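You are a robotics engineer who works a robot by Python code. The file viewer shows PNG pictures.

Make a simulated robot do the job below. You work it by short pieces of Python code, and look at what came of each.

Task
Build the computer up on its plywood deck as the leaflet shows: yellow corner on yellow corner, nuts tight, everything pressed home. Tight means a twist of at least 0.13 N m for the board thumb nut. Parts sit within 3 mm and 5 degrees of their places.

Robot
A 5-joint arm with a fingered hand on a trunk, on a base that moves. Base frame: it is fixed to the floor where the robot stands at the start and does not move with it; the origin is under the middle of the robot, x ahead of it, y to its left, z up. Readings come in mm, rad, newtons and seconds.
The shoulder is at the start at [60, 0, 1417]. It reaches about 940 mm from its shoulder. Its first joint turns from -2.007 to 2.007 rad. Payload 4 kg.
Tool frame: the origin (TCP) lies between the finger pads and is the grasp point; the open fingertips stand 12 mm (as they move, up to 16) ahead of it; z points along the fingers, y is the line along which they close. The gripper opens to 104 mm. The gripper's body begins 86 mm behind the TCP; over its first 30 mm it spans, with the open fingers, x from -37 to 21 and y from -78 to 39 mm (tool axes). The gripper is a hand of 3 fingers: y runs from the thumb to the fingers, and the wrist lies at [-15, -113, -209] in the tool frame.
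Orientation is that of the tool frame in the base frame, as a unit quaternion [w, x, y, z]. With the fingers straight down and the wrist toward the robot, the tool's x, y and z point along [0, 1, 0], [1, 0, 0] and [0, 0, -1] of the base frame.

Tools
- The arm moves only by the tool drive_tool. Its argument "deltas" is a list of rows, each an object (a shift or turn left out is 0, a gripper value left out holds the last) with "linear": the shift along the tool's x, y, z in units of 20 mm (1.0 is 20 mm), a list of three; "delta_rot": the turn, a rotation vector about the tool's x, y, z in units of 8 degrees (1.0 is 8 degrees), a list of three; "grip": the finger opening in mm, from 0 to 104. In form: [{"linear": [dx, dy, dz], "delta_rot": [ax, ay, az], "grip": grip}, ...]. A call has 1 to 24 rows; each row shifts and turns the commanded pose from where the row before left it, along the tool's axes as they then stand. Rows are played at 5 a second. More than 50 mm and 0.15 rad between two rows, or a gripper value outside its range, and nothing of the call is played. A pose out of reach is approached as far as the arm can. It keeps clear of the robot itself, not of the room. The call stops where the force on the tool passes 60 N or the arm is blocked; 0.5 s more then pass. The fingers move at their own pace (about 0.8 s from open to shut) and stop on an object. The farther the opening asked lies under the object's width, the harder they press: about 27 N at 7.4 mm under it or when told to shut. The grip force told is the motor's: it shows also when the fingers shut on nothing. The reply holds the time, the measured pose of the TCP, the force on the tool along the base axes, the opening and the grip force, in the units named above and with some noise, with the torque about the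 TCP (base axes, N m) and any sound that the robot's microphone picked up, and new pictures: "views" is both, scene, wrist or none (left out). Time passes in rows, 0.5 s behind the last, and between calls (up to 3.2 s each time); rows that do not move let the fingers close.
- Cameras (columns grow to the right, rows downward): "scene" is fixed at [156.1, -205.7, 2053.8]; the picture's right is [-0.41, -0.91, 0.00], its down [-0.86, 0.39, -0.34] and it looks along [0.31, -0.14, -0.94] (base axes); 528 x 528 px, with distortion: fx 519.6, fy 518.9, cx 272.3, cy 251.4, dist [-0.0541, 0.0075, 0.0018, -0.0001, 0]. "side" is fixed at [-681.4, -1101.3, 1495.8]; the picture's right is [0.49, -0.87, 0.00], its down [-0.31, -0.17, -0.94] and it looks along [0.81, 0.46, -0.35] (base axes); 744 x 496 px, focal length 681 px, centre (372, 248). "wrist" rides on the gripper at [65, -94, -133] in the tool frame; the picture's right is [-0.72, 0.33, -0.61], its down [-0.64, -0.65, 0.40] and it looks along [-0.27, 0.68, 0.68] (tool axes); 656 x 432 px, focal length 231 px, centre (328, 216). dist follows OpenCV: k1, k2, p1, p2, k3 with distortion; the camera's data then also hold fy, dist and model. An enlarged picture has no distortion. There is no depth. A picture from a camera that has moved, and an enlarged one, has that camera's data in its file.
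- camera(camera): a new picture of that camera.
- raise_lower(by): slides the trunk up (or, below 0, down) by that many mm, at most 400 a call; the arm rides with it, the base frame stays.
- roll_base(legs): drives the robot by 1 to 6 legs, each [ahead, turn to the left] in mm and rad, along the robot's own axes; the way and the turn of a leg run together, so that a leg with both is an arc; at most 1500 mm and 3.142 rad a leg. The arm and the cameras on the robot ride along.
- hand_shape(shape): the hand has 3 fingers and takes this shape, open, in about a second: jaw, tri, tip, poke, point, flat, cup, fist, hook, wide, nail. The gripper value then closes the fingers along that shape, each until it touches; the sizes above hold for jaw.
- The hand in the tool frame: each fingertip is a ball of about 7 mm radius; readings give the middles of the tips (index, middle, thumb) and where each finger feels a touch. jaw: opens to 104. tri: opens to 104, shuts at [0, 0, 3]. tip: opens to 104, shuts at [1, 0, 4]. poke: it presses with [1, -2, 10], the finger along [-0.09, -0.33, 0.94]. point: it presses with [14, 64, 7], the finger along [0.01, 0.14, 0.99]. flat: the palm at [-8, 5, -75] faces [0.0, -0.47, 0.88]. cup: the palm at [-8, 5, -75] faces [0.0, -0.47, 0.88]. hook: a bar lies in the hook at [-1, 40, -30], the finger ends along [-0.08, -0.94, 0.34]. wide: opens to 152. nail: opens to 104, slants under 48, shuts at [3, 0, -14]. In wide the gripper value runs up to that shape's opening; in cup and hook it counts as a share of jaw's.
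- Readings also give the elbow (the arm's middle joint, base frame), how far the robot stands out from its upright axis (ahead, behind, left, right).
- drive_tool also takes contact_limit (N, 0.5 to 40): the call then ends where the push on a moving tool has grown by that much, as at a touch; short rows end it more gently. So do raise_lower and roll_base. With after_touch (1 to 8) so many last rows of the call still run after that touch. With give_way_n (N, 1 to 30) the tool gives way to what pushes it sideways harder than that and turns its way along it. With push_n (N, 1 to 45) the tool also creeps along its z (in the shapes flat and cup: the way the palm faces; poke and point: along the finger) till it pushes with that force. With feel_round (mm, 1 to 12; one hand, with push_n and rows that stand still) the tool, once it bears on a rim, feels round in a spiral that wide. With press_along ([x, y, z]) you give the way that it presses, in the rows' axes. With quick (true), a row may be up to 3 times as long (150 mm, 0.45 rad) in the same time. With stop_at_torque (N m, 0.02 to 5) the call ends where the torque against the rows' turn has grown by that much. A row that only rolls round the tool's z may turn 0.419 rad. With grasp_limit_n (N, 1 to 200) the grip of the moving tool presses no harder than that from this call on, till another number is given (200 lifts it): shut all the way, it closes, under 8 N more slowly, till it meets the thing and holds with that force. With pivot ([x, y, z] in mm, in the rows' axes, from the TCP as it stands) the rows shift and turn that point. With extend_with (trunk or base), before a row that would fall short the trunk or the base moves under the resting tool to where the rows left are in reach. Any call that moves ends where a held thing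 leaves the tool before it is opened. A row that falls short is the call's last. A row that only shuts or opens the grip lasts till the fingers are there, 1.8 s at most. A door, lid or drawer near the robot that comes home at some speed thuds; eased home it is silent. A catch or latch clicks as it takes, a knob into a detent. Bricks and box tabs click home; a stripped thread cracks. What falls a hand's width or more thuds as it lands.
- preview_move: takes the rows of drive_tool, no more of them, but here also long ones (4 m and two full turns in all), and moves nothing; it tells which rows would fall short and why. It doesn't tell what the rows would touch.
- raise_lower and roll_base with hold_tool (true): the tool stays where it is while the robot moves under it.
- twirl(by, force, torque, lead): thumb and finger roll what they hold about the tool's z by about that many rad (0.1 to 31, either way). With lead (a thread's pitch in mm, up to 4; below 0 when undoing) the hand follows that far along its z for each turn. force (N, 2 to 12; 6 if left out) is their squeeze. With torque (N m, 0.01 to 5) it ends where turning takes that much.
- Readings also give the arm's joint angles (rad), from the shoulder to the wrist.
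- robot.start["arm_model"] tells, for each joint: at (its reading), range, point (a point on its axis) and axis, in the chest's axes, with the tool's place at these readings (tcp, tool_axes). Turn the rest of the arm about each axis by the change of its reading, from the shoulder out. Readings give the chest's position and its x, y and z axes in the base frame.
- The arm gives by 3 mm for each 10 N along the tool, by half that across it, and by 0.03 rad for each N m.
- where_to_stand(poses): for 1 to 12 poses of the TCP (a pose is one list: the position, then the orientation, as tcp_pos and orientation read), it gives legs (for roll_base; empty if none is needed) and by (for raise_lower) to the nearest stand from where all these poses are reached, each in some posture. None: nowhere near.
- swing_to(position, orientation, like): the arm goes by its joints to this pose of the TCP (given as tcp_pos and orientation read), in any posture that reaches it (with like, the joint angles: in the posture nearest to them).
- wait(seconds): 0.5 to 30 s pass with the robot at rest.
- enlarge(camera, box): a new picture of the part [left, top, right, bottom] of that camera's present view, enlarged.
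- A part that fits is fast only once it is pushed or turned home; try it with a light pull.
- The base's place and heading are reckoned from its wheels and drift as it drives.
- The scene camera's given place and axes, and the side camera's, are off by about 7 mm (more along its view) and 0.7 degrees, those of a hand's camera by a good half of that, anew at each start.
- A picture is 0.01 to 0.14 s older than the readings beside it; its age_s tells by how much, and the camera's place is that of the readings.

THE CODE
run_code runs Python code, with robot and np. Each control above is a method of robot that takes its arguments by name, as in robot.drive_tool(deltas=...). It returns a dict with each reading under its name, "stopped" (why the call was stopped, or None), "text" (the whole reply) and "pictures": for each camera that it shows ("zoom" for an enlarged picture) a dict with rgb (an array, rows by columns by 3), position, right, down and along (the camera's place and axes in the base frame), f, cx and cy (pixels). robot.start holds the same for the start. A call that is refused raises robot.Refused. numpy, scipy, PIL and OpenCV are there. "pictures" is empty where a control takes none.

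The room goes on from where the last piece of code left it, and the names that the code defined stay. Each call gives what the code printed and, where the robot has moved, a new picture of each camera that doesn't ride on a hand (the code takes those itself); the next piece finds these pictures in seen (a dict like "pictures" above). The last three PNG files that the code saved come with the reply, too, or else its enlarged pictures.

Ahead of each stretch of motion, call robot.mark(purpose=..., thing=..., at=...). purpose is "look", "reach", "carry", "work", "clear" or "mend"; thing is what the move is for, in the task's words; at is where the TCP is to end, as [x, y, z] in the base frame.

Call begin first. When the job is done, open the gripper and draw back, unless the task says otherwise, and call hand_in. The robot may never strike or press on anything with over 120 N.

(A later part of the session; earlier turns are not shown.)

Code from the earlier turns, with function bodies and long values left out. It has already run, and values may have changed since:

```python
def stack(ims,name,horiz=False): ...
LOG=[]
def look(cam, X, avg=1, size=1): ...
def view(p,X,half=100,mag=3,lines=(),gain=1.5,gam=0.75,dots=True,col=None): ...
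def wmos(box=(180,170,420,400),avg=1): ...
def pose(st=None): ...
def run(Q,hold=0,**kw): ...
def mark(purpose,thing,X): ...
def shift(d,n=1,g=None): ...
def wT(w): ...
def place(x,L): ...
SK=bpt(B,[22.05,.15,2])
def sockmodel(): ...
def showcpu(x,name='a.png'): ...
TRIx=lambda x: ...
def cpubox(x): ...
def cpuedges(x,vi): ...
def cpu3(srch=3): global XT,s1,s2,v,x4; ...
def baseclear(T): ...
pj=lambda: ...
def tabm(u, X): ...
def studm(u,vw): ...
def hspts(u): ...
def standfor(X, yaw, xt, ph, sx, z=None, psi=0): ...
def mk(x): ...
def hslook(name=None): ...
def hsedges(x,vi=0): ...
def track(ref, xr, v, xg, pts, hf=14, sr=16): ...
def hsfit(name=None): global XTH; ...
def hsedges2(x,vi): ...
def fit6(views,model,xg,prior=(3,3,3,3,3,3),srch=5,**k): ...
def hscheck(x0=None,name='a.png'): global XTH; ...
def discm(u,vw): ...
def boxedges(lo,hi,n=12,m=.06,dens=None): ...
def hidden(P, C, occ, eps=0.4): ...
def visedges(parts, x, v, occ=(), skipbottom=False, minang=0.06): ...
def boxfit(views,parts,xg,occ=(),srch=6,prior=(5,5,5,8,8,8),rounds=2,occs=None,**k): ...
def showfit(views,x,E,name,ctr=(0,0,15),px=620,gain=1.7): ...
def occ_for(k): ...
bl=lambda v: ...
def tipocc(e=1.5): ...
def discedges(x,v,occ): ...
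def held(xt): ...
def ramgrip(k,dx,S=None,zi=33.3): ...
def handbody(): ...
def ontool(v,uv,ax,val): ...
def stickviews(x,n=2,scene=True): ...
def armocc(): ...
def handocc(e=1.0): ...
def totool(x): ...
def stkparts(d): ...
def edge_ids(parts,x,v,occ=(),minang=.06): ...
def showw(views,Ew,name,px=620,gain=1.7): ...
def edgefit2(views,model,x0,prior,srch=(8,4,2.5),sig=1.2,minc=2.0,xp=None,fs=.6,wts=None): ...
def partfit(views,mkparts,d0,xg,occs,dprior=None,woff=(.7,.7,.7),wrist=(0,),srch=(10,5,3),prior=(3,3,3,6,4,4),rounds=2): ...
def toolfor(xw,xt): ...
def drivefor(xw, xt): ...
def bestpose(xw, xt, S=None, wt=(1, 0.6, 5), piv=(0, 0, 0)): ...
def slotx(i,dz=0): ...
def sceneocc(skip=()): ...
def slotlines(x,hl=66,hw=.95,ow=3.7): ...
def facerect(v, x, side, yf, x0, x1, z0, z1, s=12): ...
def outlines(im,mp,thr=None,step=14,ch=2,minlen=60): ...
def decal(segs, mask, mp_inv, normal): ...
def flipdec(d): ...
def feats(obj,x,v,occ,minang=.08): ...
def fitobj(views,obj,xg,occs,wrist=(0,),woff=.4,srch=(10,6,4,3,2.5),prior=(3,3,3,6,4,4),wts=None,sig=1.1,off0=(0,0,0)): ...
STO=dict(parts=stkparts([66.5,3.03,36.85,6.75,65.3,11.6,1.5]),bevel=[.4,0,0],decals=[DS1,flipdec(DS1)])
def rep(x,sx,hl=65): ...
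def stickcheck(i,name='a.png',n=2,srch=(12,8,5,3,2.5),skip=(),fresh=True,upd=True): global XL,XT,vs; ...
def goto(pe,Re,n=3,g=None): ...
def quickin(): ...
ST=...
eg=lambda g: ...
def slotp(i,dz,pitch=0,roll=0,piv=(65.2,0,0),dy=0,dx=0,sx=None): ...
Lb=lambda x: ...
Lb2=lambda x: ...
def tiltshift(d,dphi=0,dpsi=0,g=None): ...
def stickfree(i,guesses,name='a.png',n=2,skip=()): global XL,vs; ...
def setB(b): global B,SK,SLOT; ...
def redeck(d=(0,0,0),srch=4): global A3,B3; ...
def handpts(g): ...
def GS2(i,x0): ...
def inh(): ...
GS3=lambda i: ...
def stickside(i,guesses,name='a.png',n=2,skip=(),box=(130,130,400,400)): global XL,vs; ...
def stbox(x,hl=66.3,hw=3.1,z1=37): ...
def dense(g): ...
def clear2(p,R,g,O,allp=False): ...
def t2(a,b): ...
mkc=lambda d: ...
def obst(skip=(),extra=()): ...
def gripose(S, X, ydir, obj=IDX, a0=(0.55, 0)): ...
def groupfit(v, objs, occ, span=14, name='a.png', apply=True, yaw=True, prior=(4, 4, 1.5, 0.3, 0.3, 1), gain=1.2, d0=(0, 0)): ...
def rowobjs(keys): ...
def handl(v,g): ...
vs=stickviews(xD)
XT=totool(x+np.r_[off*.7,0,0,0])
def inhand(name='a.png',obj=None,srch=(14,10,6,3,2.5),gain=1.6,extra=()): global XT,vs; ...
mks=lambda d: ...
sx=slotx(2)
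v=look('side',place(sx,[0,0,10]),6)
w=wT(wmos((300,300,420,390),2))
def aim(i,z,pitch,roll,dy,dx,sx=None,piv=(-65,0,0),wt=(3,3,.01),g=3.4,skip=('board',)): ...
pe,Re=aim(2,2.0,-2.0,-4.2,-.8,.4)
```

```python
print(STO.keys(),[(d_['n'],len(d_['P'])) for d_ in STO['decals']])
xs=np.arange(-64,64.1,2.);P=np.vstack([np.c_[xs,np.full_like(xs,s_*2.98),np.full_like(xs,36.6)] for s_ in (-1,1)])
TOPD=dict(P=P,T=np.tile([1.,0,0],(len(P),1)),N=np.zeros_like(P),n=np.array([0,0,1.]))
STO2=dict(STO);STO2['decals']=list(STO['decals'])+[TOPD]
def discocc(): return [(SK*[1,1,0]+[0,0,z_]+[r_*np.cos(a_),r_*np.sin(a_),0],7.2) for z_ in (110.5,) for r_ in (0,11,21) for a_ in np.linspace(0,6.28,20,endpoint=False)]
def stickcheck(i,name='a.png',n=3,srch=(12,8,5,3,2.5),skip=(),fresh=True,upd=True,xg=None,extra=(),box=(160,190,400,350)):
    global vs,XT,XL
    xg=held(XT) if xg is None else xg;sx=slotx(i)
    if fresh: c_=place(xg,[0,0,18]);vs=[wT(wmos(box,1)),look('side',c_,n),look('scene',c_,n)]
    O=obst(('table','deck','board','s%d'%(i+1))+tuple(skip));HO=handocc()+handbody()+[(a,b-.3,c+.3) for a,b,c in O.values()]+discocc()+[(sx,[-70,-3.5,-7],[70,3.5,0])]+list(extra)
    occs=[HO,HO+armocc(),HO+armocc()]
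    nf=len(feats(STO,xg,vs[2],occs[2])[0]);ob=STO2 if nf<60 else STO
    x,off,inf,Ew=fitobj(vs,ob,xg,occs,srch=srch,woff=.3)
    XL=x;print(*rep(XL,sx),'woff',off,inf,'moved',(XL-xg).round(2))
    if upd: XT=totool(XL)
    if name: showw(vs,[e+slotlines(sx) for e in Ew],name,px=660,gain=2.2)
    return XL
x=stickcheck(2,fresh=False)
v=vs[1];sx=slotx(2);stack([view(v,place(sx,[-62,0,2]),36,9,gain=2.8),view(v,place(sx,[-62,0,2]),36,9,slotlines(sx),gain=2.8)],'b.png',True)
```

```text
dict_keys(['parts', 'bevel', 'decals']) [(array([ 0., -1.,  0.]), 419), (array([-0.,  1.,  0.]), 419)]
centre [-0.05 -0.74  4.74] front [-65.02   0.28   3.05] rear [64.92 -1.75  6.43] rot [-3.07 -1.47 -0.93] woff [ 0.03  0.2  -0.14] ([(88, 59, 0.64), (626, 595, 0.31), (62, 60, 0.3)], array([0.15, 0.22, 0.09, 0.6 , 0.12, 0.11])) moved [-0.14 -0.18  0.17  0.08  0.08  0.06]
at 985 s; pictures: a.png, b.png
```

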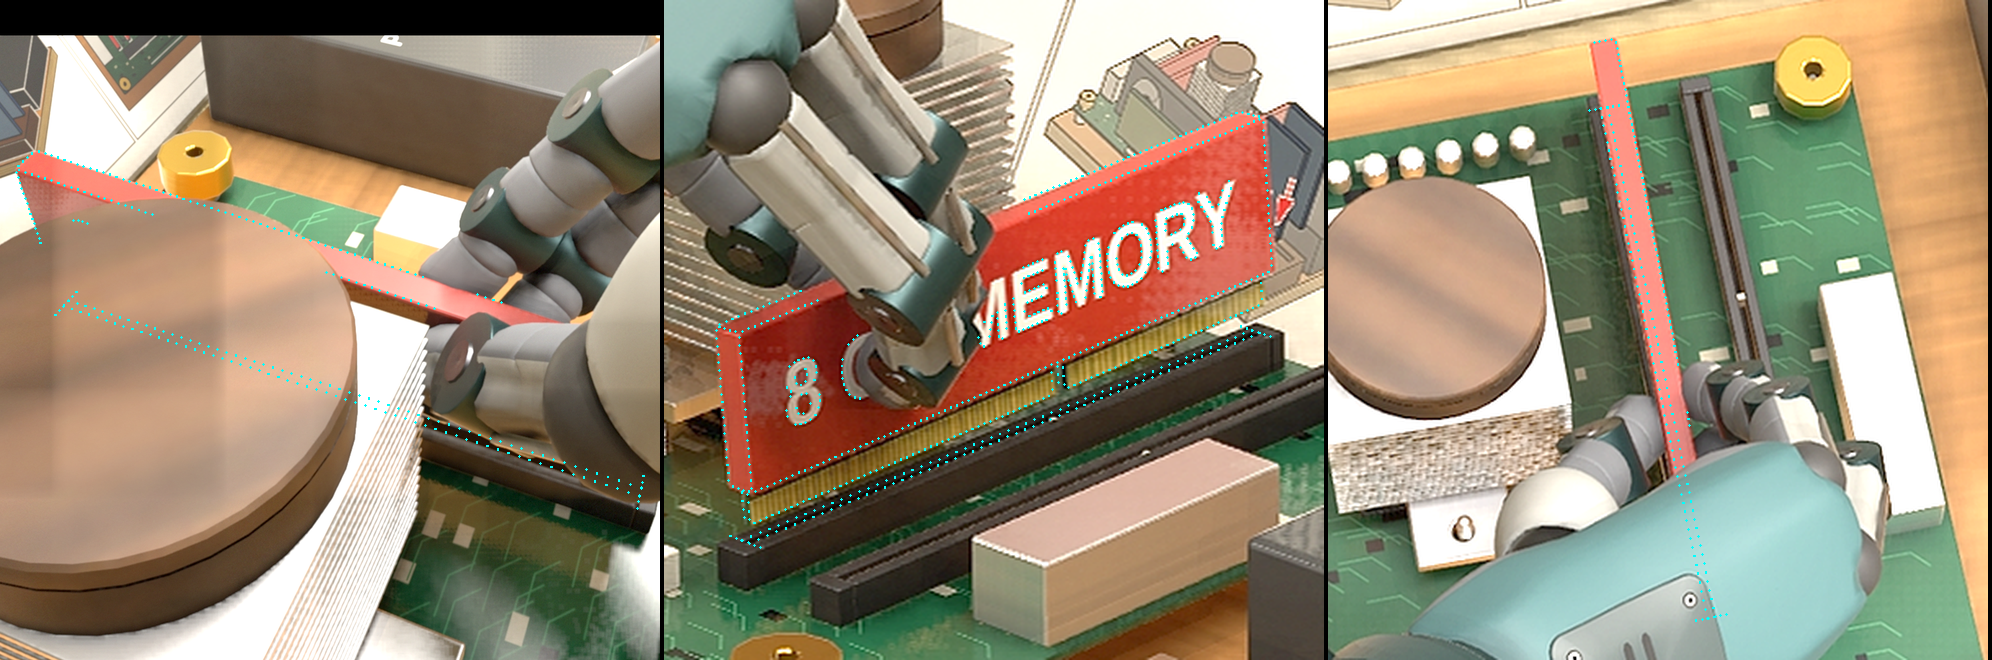

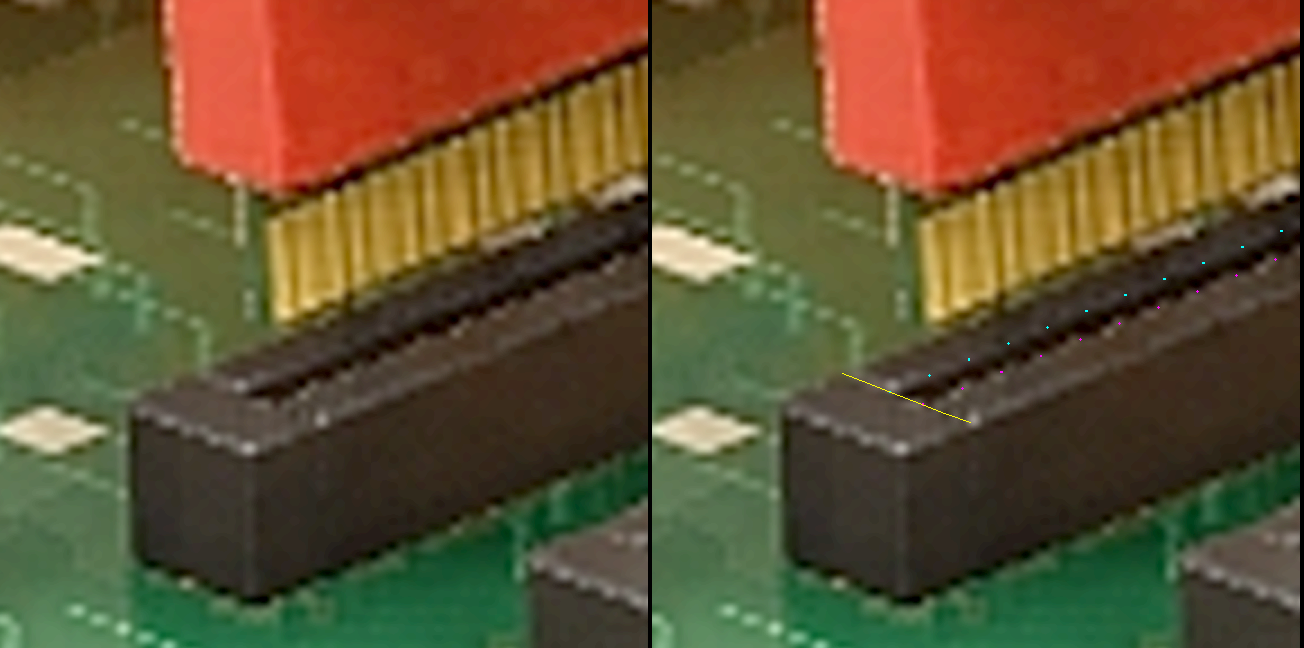

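```python
mark('carry','RAM stick',pose()[0]-[0,0,6])
Q=shift([.3,-.8,-2.4])+shift([.3,-1.0,-4.5])+shift([.3,-.7,-4.6])+shift([.3,-.2,-4.6])+shift([.3,.3,-4.6])+shift([.3,.8,-4.6])
r=run(Q,hold=2);print(ST['fingertips']);x=stickcheck(2,n=4)
v=vs[1];sx=slotx(2);stack([view(v,place(sx,[u_,0,2]),36,9,gain=2.8) for u_ in (-62,12,62)],'b.png',True)
```

```text
T [ 130.05 -514.21   73.94] ypp [-92.31  39.02  -6.51] F [ 0.46 -1.25  0.5 ] gap 2.2 gf 12.8 mean force: [-0.62, -0.4, 1.34] touch: [[4.3, 4.0, 4.2], [-11.7, 3.0, 2.8], [-0.2, -2.3, 3.1]] stops so far: 1
[[5.2, 7.7, 3.6], [-10.7, 8.2, 3.6], [0.3, -8.0, 2.9]]
centre [ 0.66 -0.35  0.67] front [-64.32  -0.43  -0.88] rear [65.64 -0.27  2.21] rot [-2.92 -1.37  0.04] woff [-0.03 -0.51  0.44] ([(51, 37, 0.48), (618, 582, 0.29), (61, 55, 0.49)], array([0.17, 0.23, 0.1 , 0.63, 0.12, 0.11])) moved [-1.4   0.92 -0.98  0.33  0.43  1.62]
at 987 s; pictures: scene, side, a.png, b.png
```

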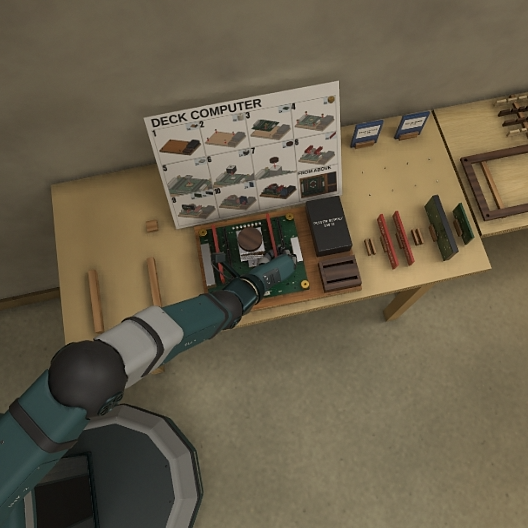

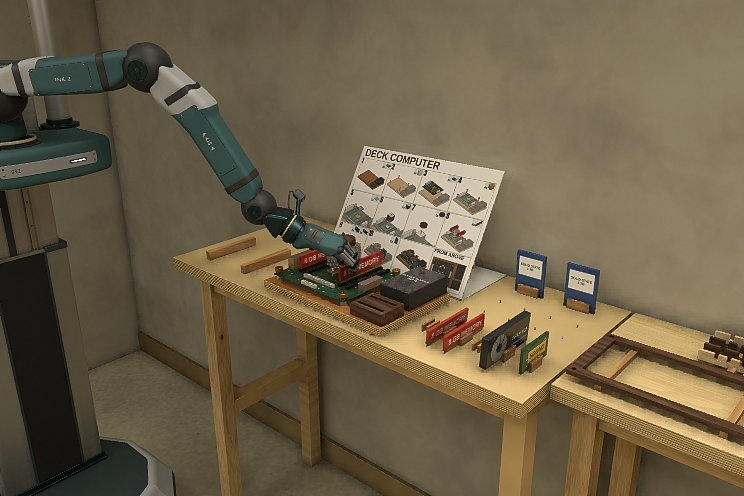

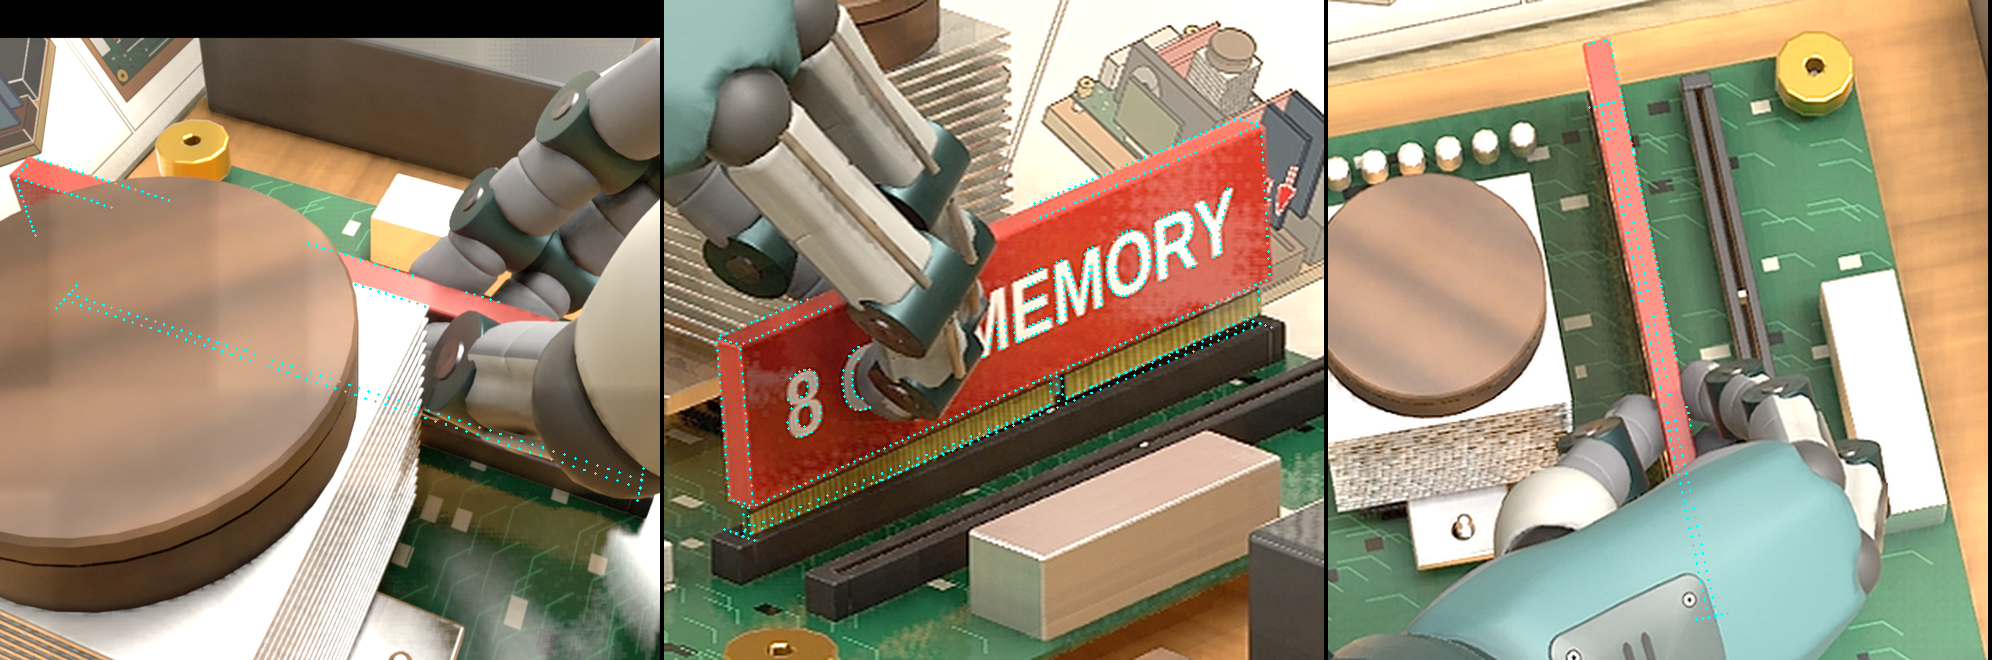

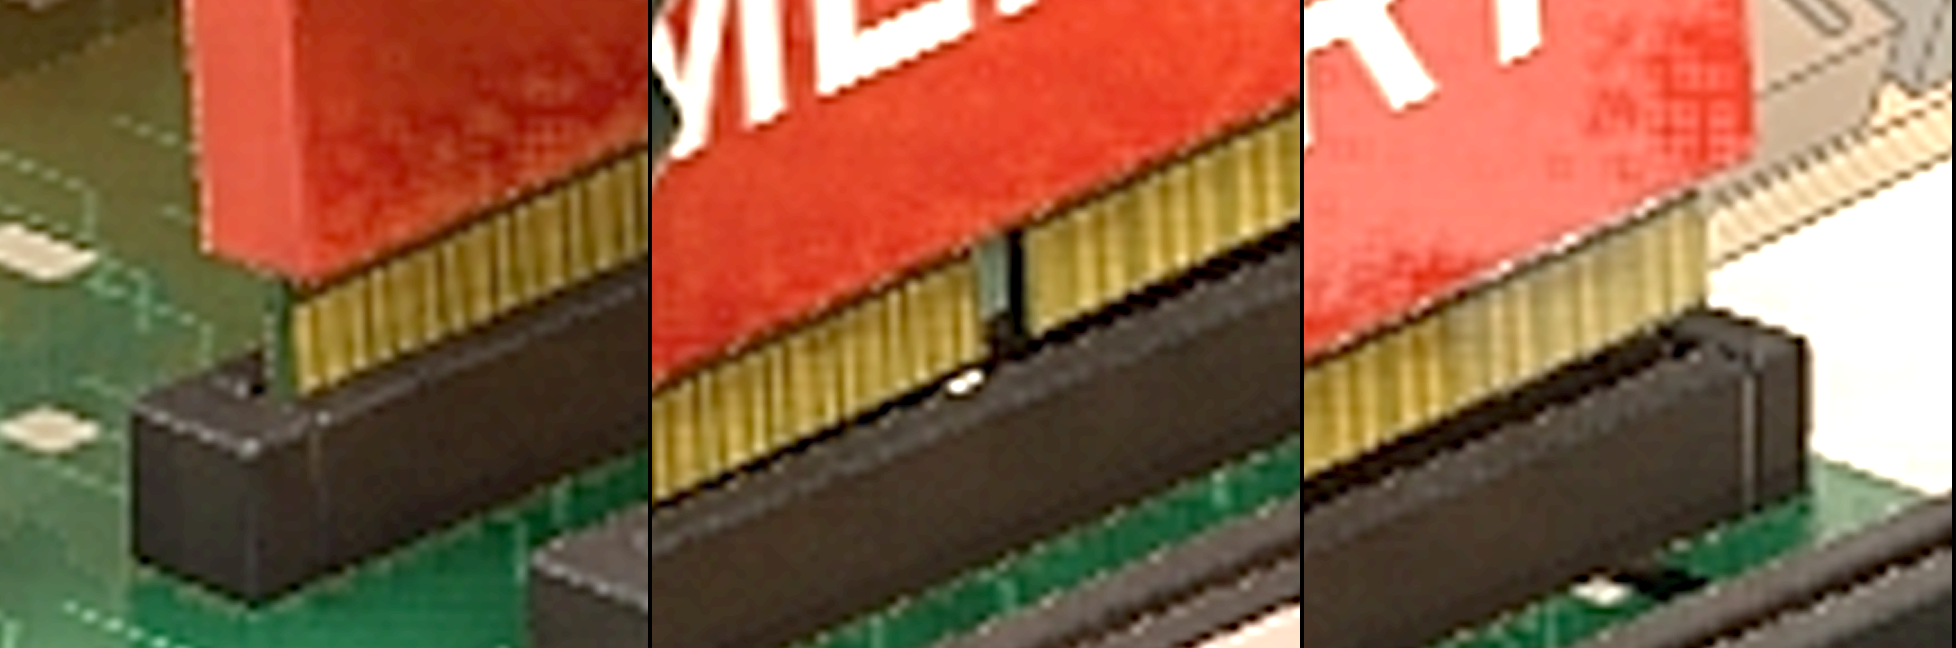

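```python
def relmove(x0,x1,piv=(0,0,0),wt=(3,3,.3)):
    # tool motion that takes the held thing from x0 to x1, applied to the present pose
    xt=totool(x0);return bestpose(x1,xt,wt=wt,piv=piv)
p,R=pose()
pe,Re,ae,er=relmove(XL,slotp(2,-2.6,0.0,-1.0,piv=(0,0,0),dy=-.2,dx=-.5));print(pe-p,np.degrees(ae),er)
G_=goto(pe,Re,3);G_=[(G_[k][0]+[(-1.2,-.6,0)[k]*.66,0,0],G_[k][1],None) for k in range(3)]
Q=shift([-1.2,0,0])+G_
r=run(Q,hold=2);print(ST['fingertips']);x=stickcheck(2,n=4)
v=vs[1];sx=slotx(2);stack([view(v,place(sx,[u_,0,2]),36,9,gain=2.8) for u_ in (-62,12,62)],'b.png',True)
```

```text
[-0.45 -0.9  -2.6 ] [37.62 -4.61] [ 0.   -0.    0.08]
T [ 128.5  -514.33   71.38] ypp [-92.32  37.67  -4.65] F [ 1.21 -0.86  4.  ] gap 2.8 gf 12.6 mean force: [0.56, -0.59, 4.31] touch: [[4.8, 2.7, 3.5], [-10.8, 2.7, 3.4], [0.5, -3.1, 3.2]] stops so far: 1
[[5.2, 7.7, 3.6], [-10.7, 8.2, 3.6], [0.3, -8.0, 2.9]]
centre [ 0.22  0.1  -1.51] front [-64.77   0.26  -2.15] rear [65.22 -0.05 -0.88] rot [-1.54 -0.56 -0.15] woff [ 0.01 -0.1   0.09] ([(31, 21, 0.5), (348, 259, 0.62), (59, 59, 0.2)], array([0.21, 0.36, 0.13, 1.01, 0.22, 0.17])) moved [ 1.81 -0.38  1.03 -0.87 -0.88 -0.09]
at 988 s; pictures: scene, side, a.png, b.png
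```

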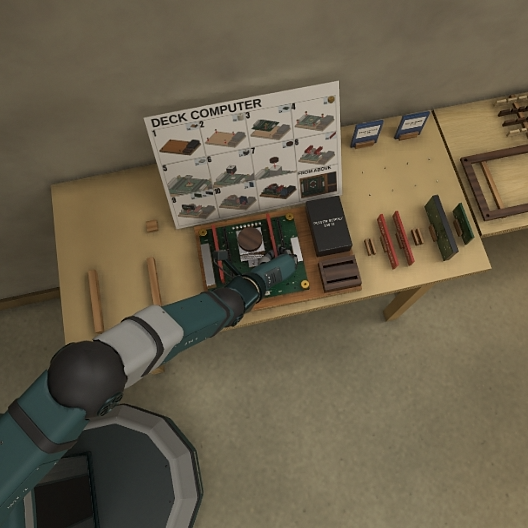

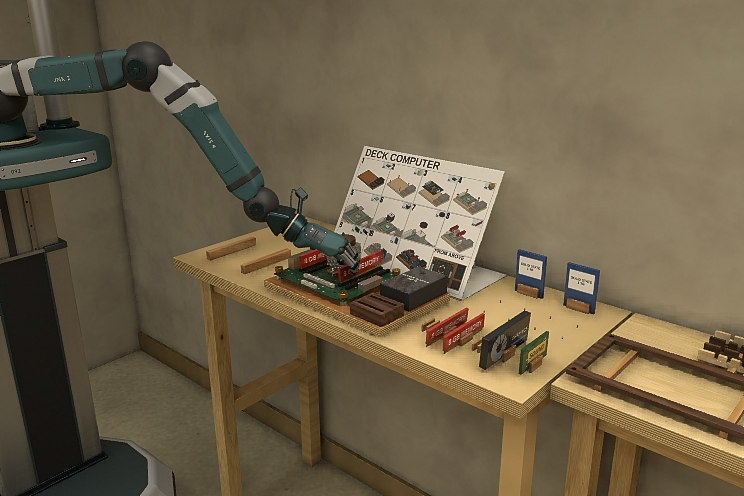

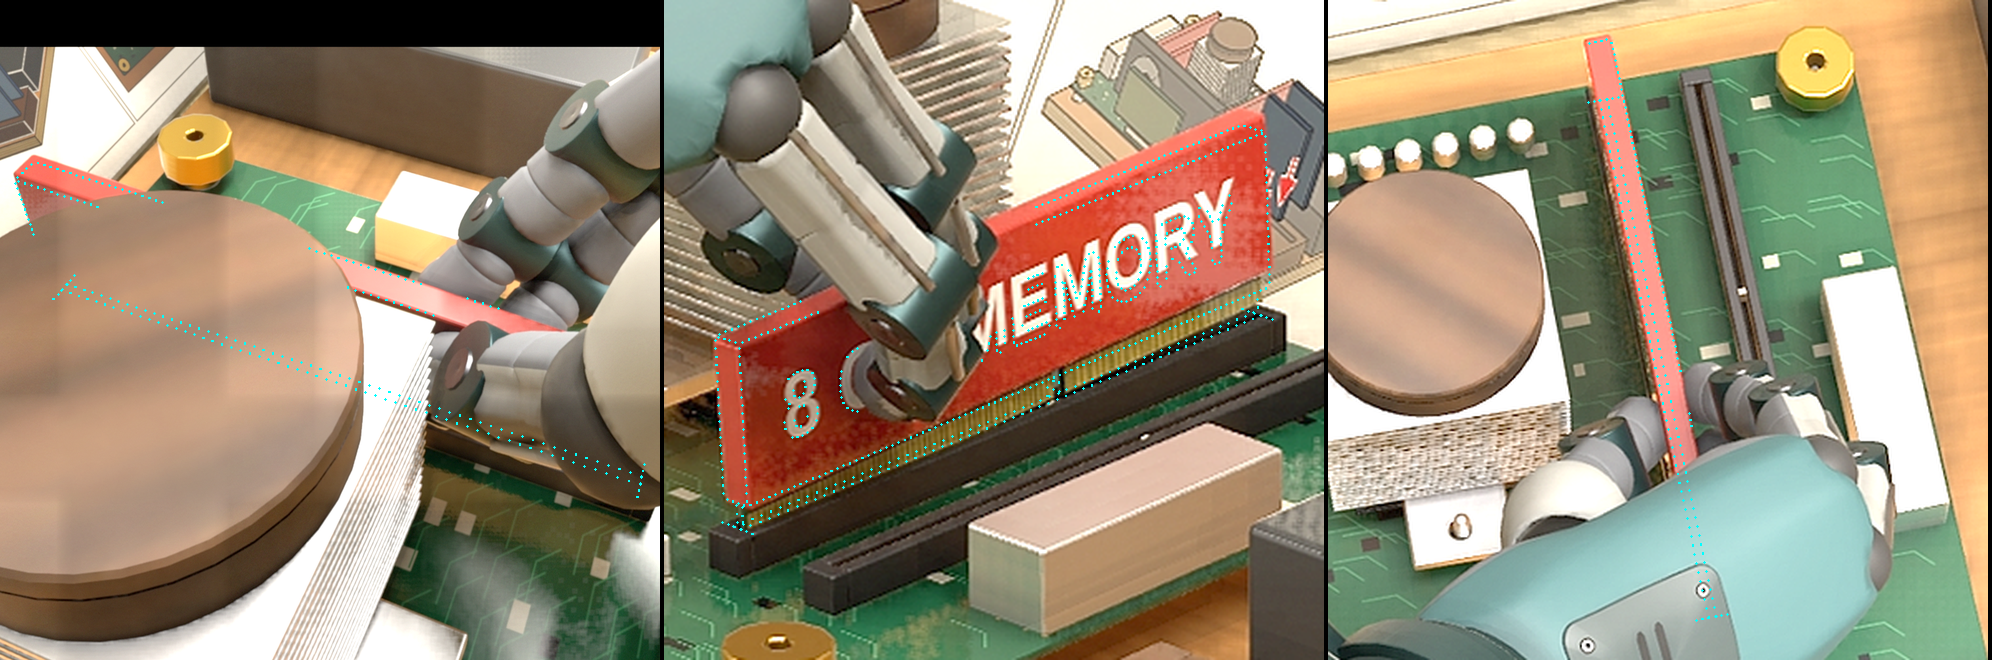

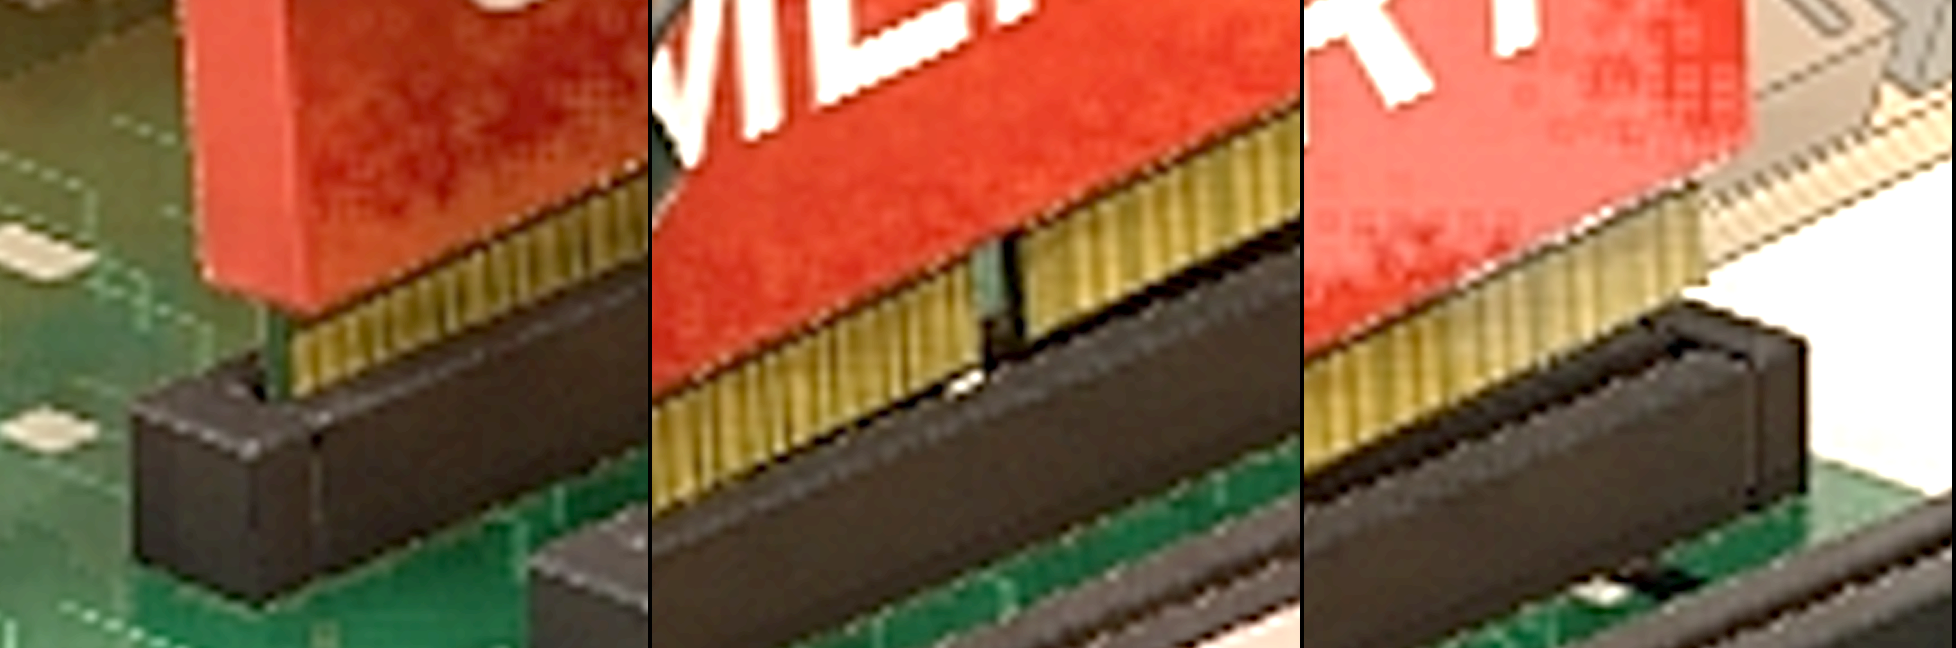

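```python
_sc=stickcheck
def stickin(i,name='a.png',n=3,guesses=None,fresh=True,zoom=True,box=(160,190,400,350),upd=True):
    global vs,XT,XL
    sx=slotx(i)
    if fresh: c_=place(sx,[0,0,17]);vs=[wT(wmos(box,1)),look('side',c_,n),look('scene',c_,n)]
    O=obst(('table','deck','board','s%d'%(i+1)));HO=handocc()+handbody()+[(a,b-.3,c+.3) for a,b,c in O.values()]+discocc()+[(sx,[-70,-3.5,-7],[70,3.5,0])]
    occs=[HO,HO+armocc(),HO+armocc()];best=None
    for g_ in guesses or [slotp(i,dz,pit,-1.5,piv=(0,0,0),dy=0,dx=.3) for dz,pit in ((.5,-1.5),(.3,-3),(-.5,-4),(-1,-1.5),(-2,-3),(-3,-1),(-6,0))]:
        ob=STO2 if len(feats(STO,g_,vs[2],occs[2])[0])<60 else STO
        x,off,inf,Ew=fitobj(vs,ob,g_,occs,srch=(10,6,4,3,2.5),woff=.3);sc=sum(a[1] for a in inf[0])
        if best is None or sc>best[0]: best=(sc,x,off,inf,Ew)
    _,XL,off,inf,Ew=best;print(*rep(XL,sx),off,inf[0])
    if upd: XT=totool(XL)
    if name: showw(vs,Ew,name,px=660,gain=2)
    if zoom: stack([view(vs[1],place(sx,[u_,0,2]),36,9,gain=2.8) for u_ in (-62,12,62)],'b.png',True)
    return XL
x=stickin(2,fresh=False,zoom=False)
```

```text
centre [0.73 0.   0.13] front [-64.23  -0.11  -2.32] rear [65.68  0.12  2.58] rot [-1.91 -2.16  0.06] [-0.28  0.15 -0.39] [(77, 53, 0.6), (584, 560, 0.29), (66, 60, 0.28)]
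at 988 s; pictures: a.png
```

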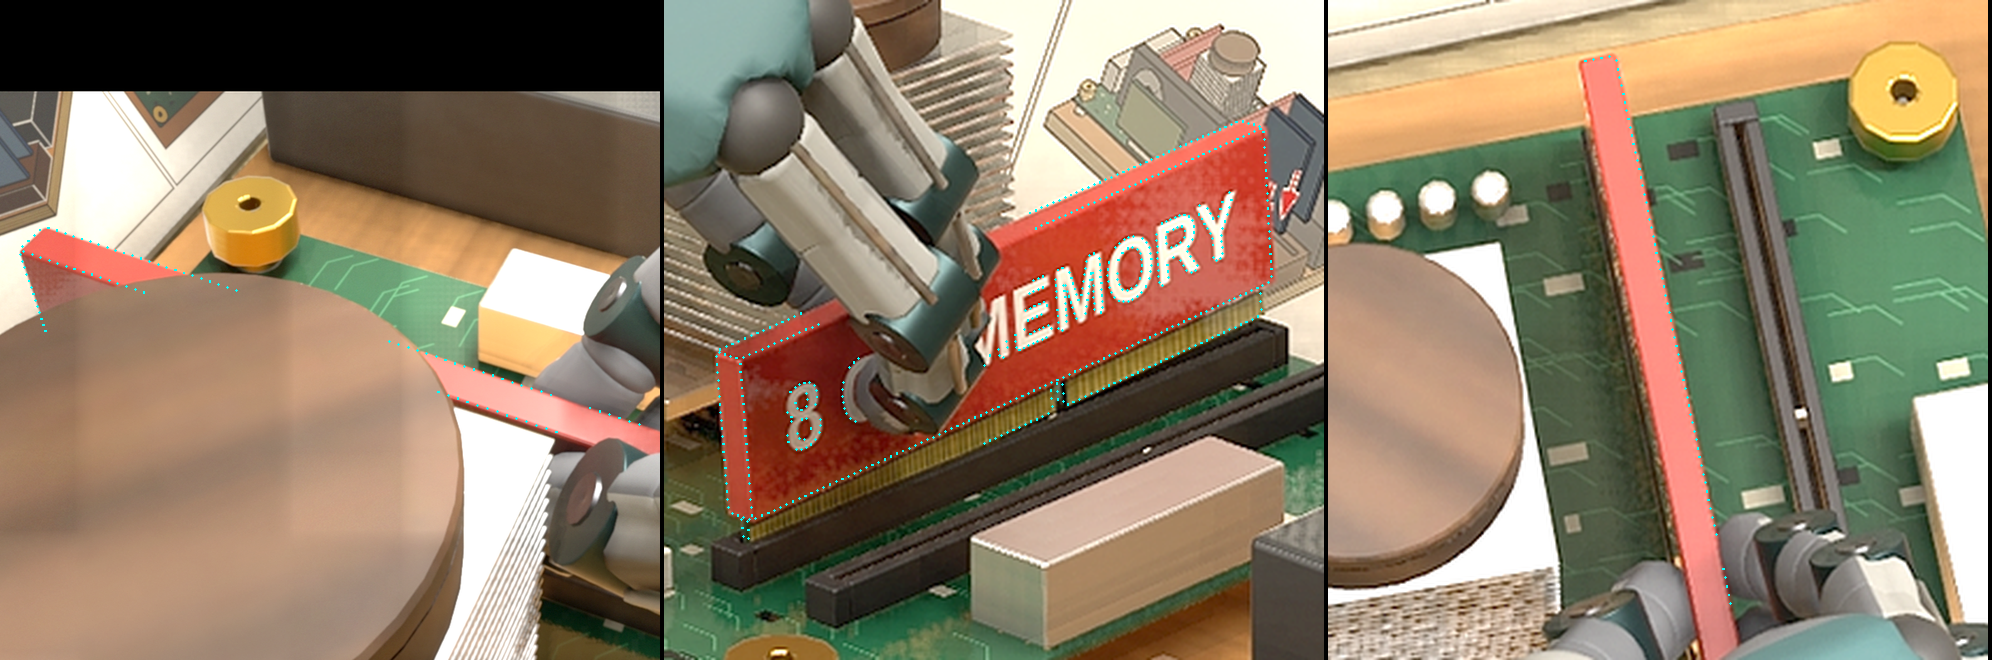

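```python
r=run(shift([-.7,0,0])+shift([-1.4,0,0]),hold=2);x=stickin(2,guesses=[XL,XL+[-.6,0,0,0,-.5,0]])
```

```text
T [ 127.01 -514.63   71.76] ypp [-92.43  37.74  -4.74] F [ 1.56 -0.41  5.7 ] gap 2.9 gf 12.6 mean force: [1.56, -0.39, 4.81] touch: [[5.2, 2.6, 3.8], [-11.2, 2.6, 3.9], [-0.3, -3.2, 2.7]] stops so far: 1
centre [ 0.41 -0.24  1.57] front [-64.36  -0.14  -3.93] rear [65.18 -0.33  7.08] rot [-2.23 -4.85 -0.18] [-0.16 -0.2   0.02] [(88, 67, 0.74), (589, 548, 0.29), (66, 59, 0.36)]
at 989 s; pictures: scene, side, a.png, b.png
```

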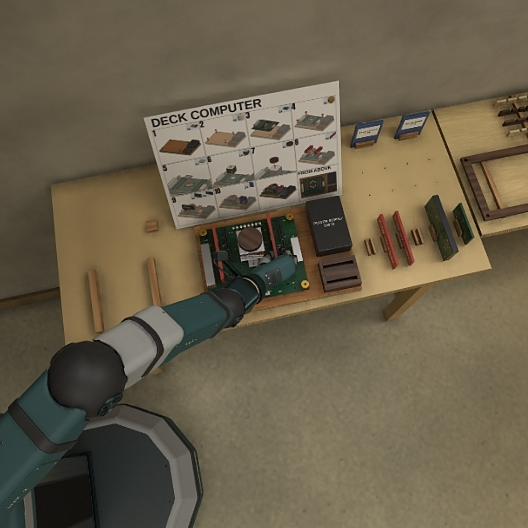

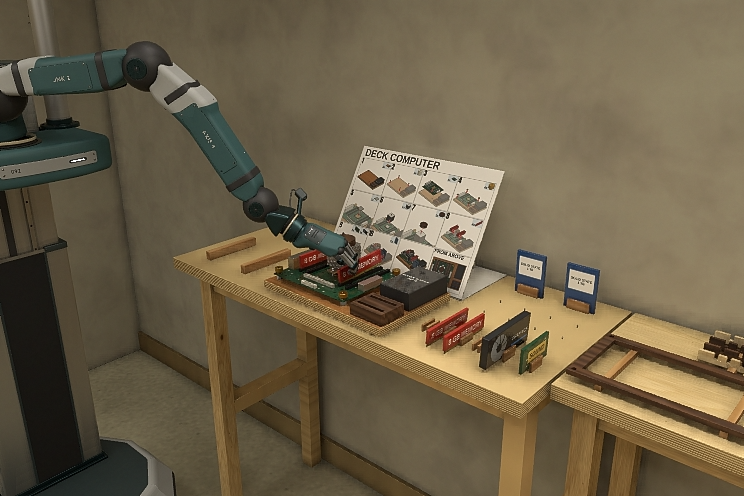

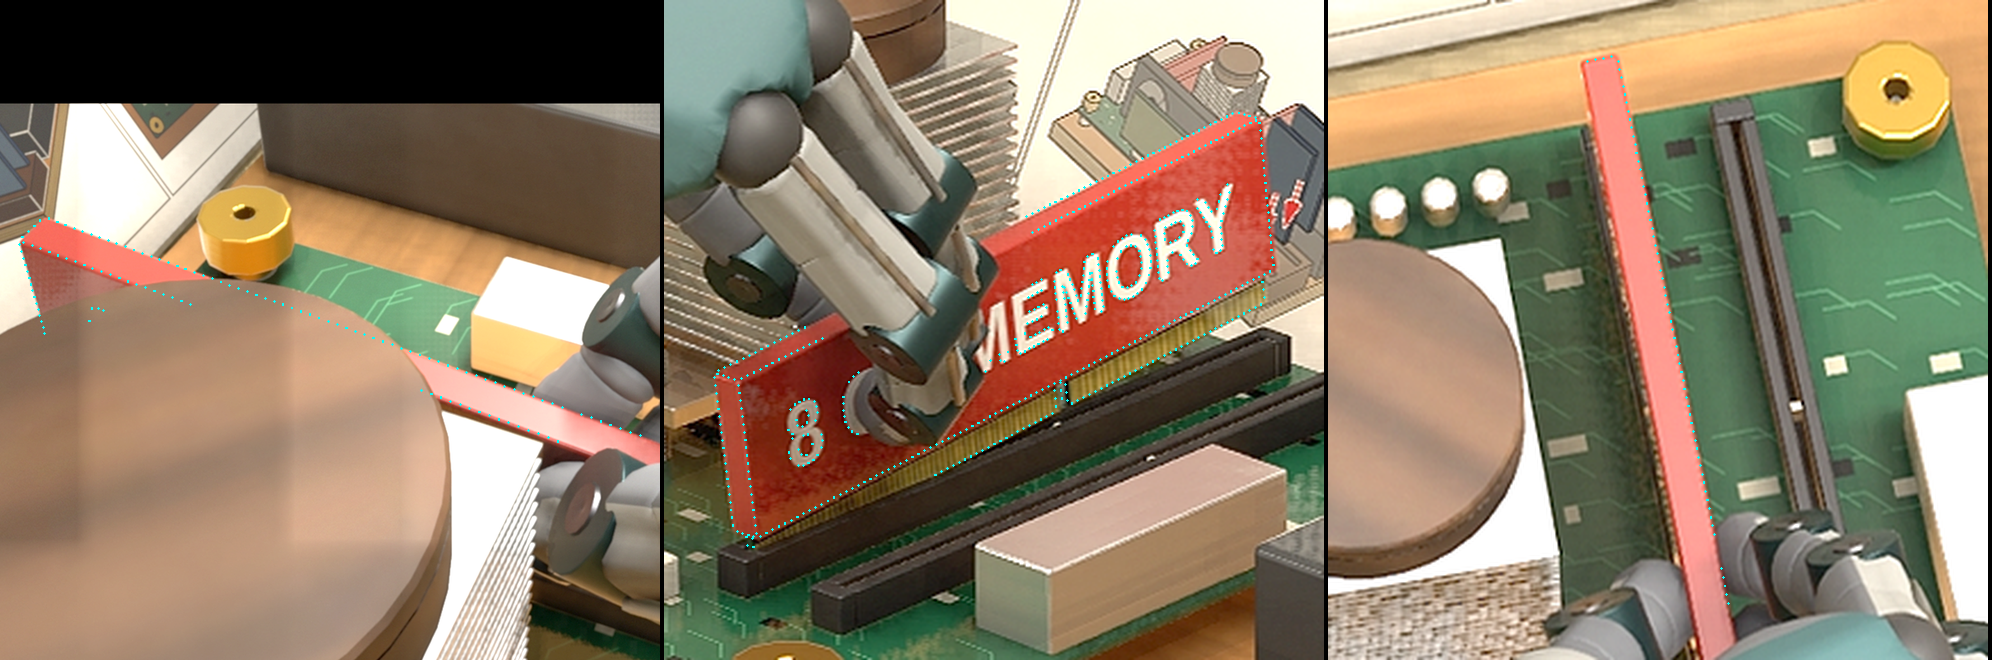

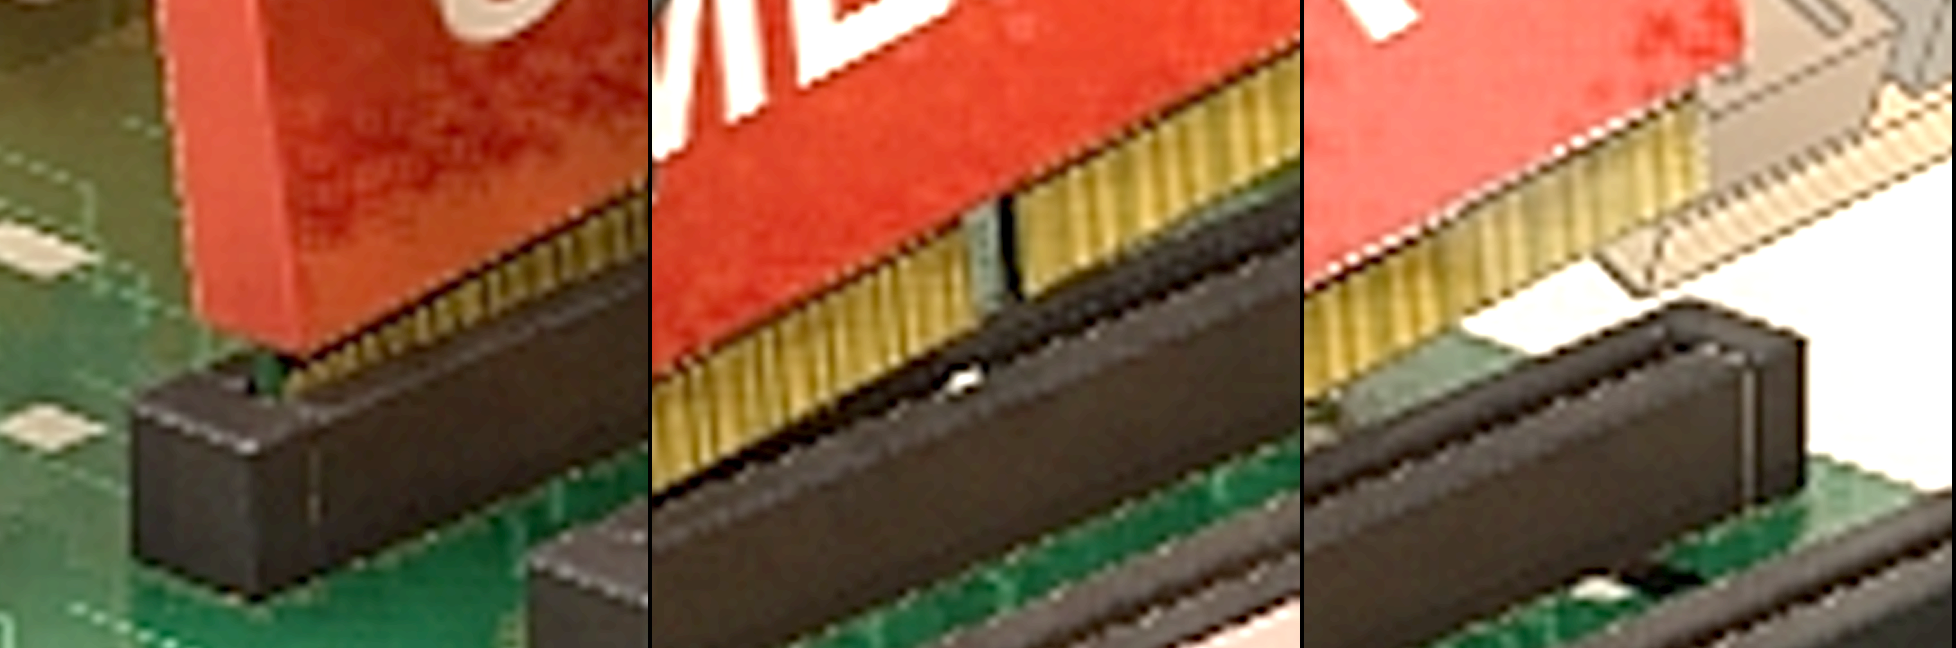

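```python
p,R=pose()
pe,Re,ae,er=relmove(XL,slotp(2,-.6,-1.4,-.5,piv=(-30,0,0),dy=-.1,dx=-.5),piv=(-30,0,0));print(pe-p,np.degrees(ae),er,clear2(pe,Re,3,obst(('board',))))
r=run(goto(pe,Re,4),hold=2);x=stickin(2)
```

```text
[ 0.79 -0.79  0.34] [34.26 -3.08] [ 0.01 -0.01  1.38] ('hs', (4.6, 42))
T [ 128.41 -515.04   72.32] ypp [-90.59  34.16  -3.16] F [ 1.26 -0.45  3.1 ] gap 2.9 gf 13.0 mean force: [1.61, -0.68, 3.22] touch: [[4.5, 2.5, 4.5], [-10.1, 3.2, 3.5], [0.0, -3.2, 2.8]] stops so far: 1
centre [0.53 0.16 0.27] front [-64.4   -0.43  -2.63] rear [65.46  0.75  3.18] rot [-1.2  -2.57  0.49] [ 0.14 -0.22  0.31] [(96, 72, 0.59), (572, 536, 0.29), (120, 112, 0.31)]
at 990 s; pictures: scene, side, a.png, b.png
```

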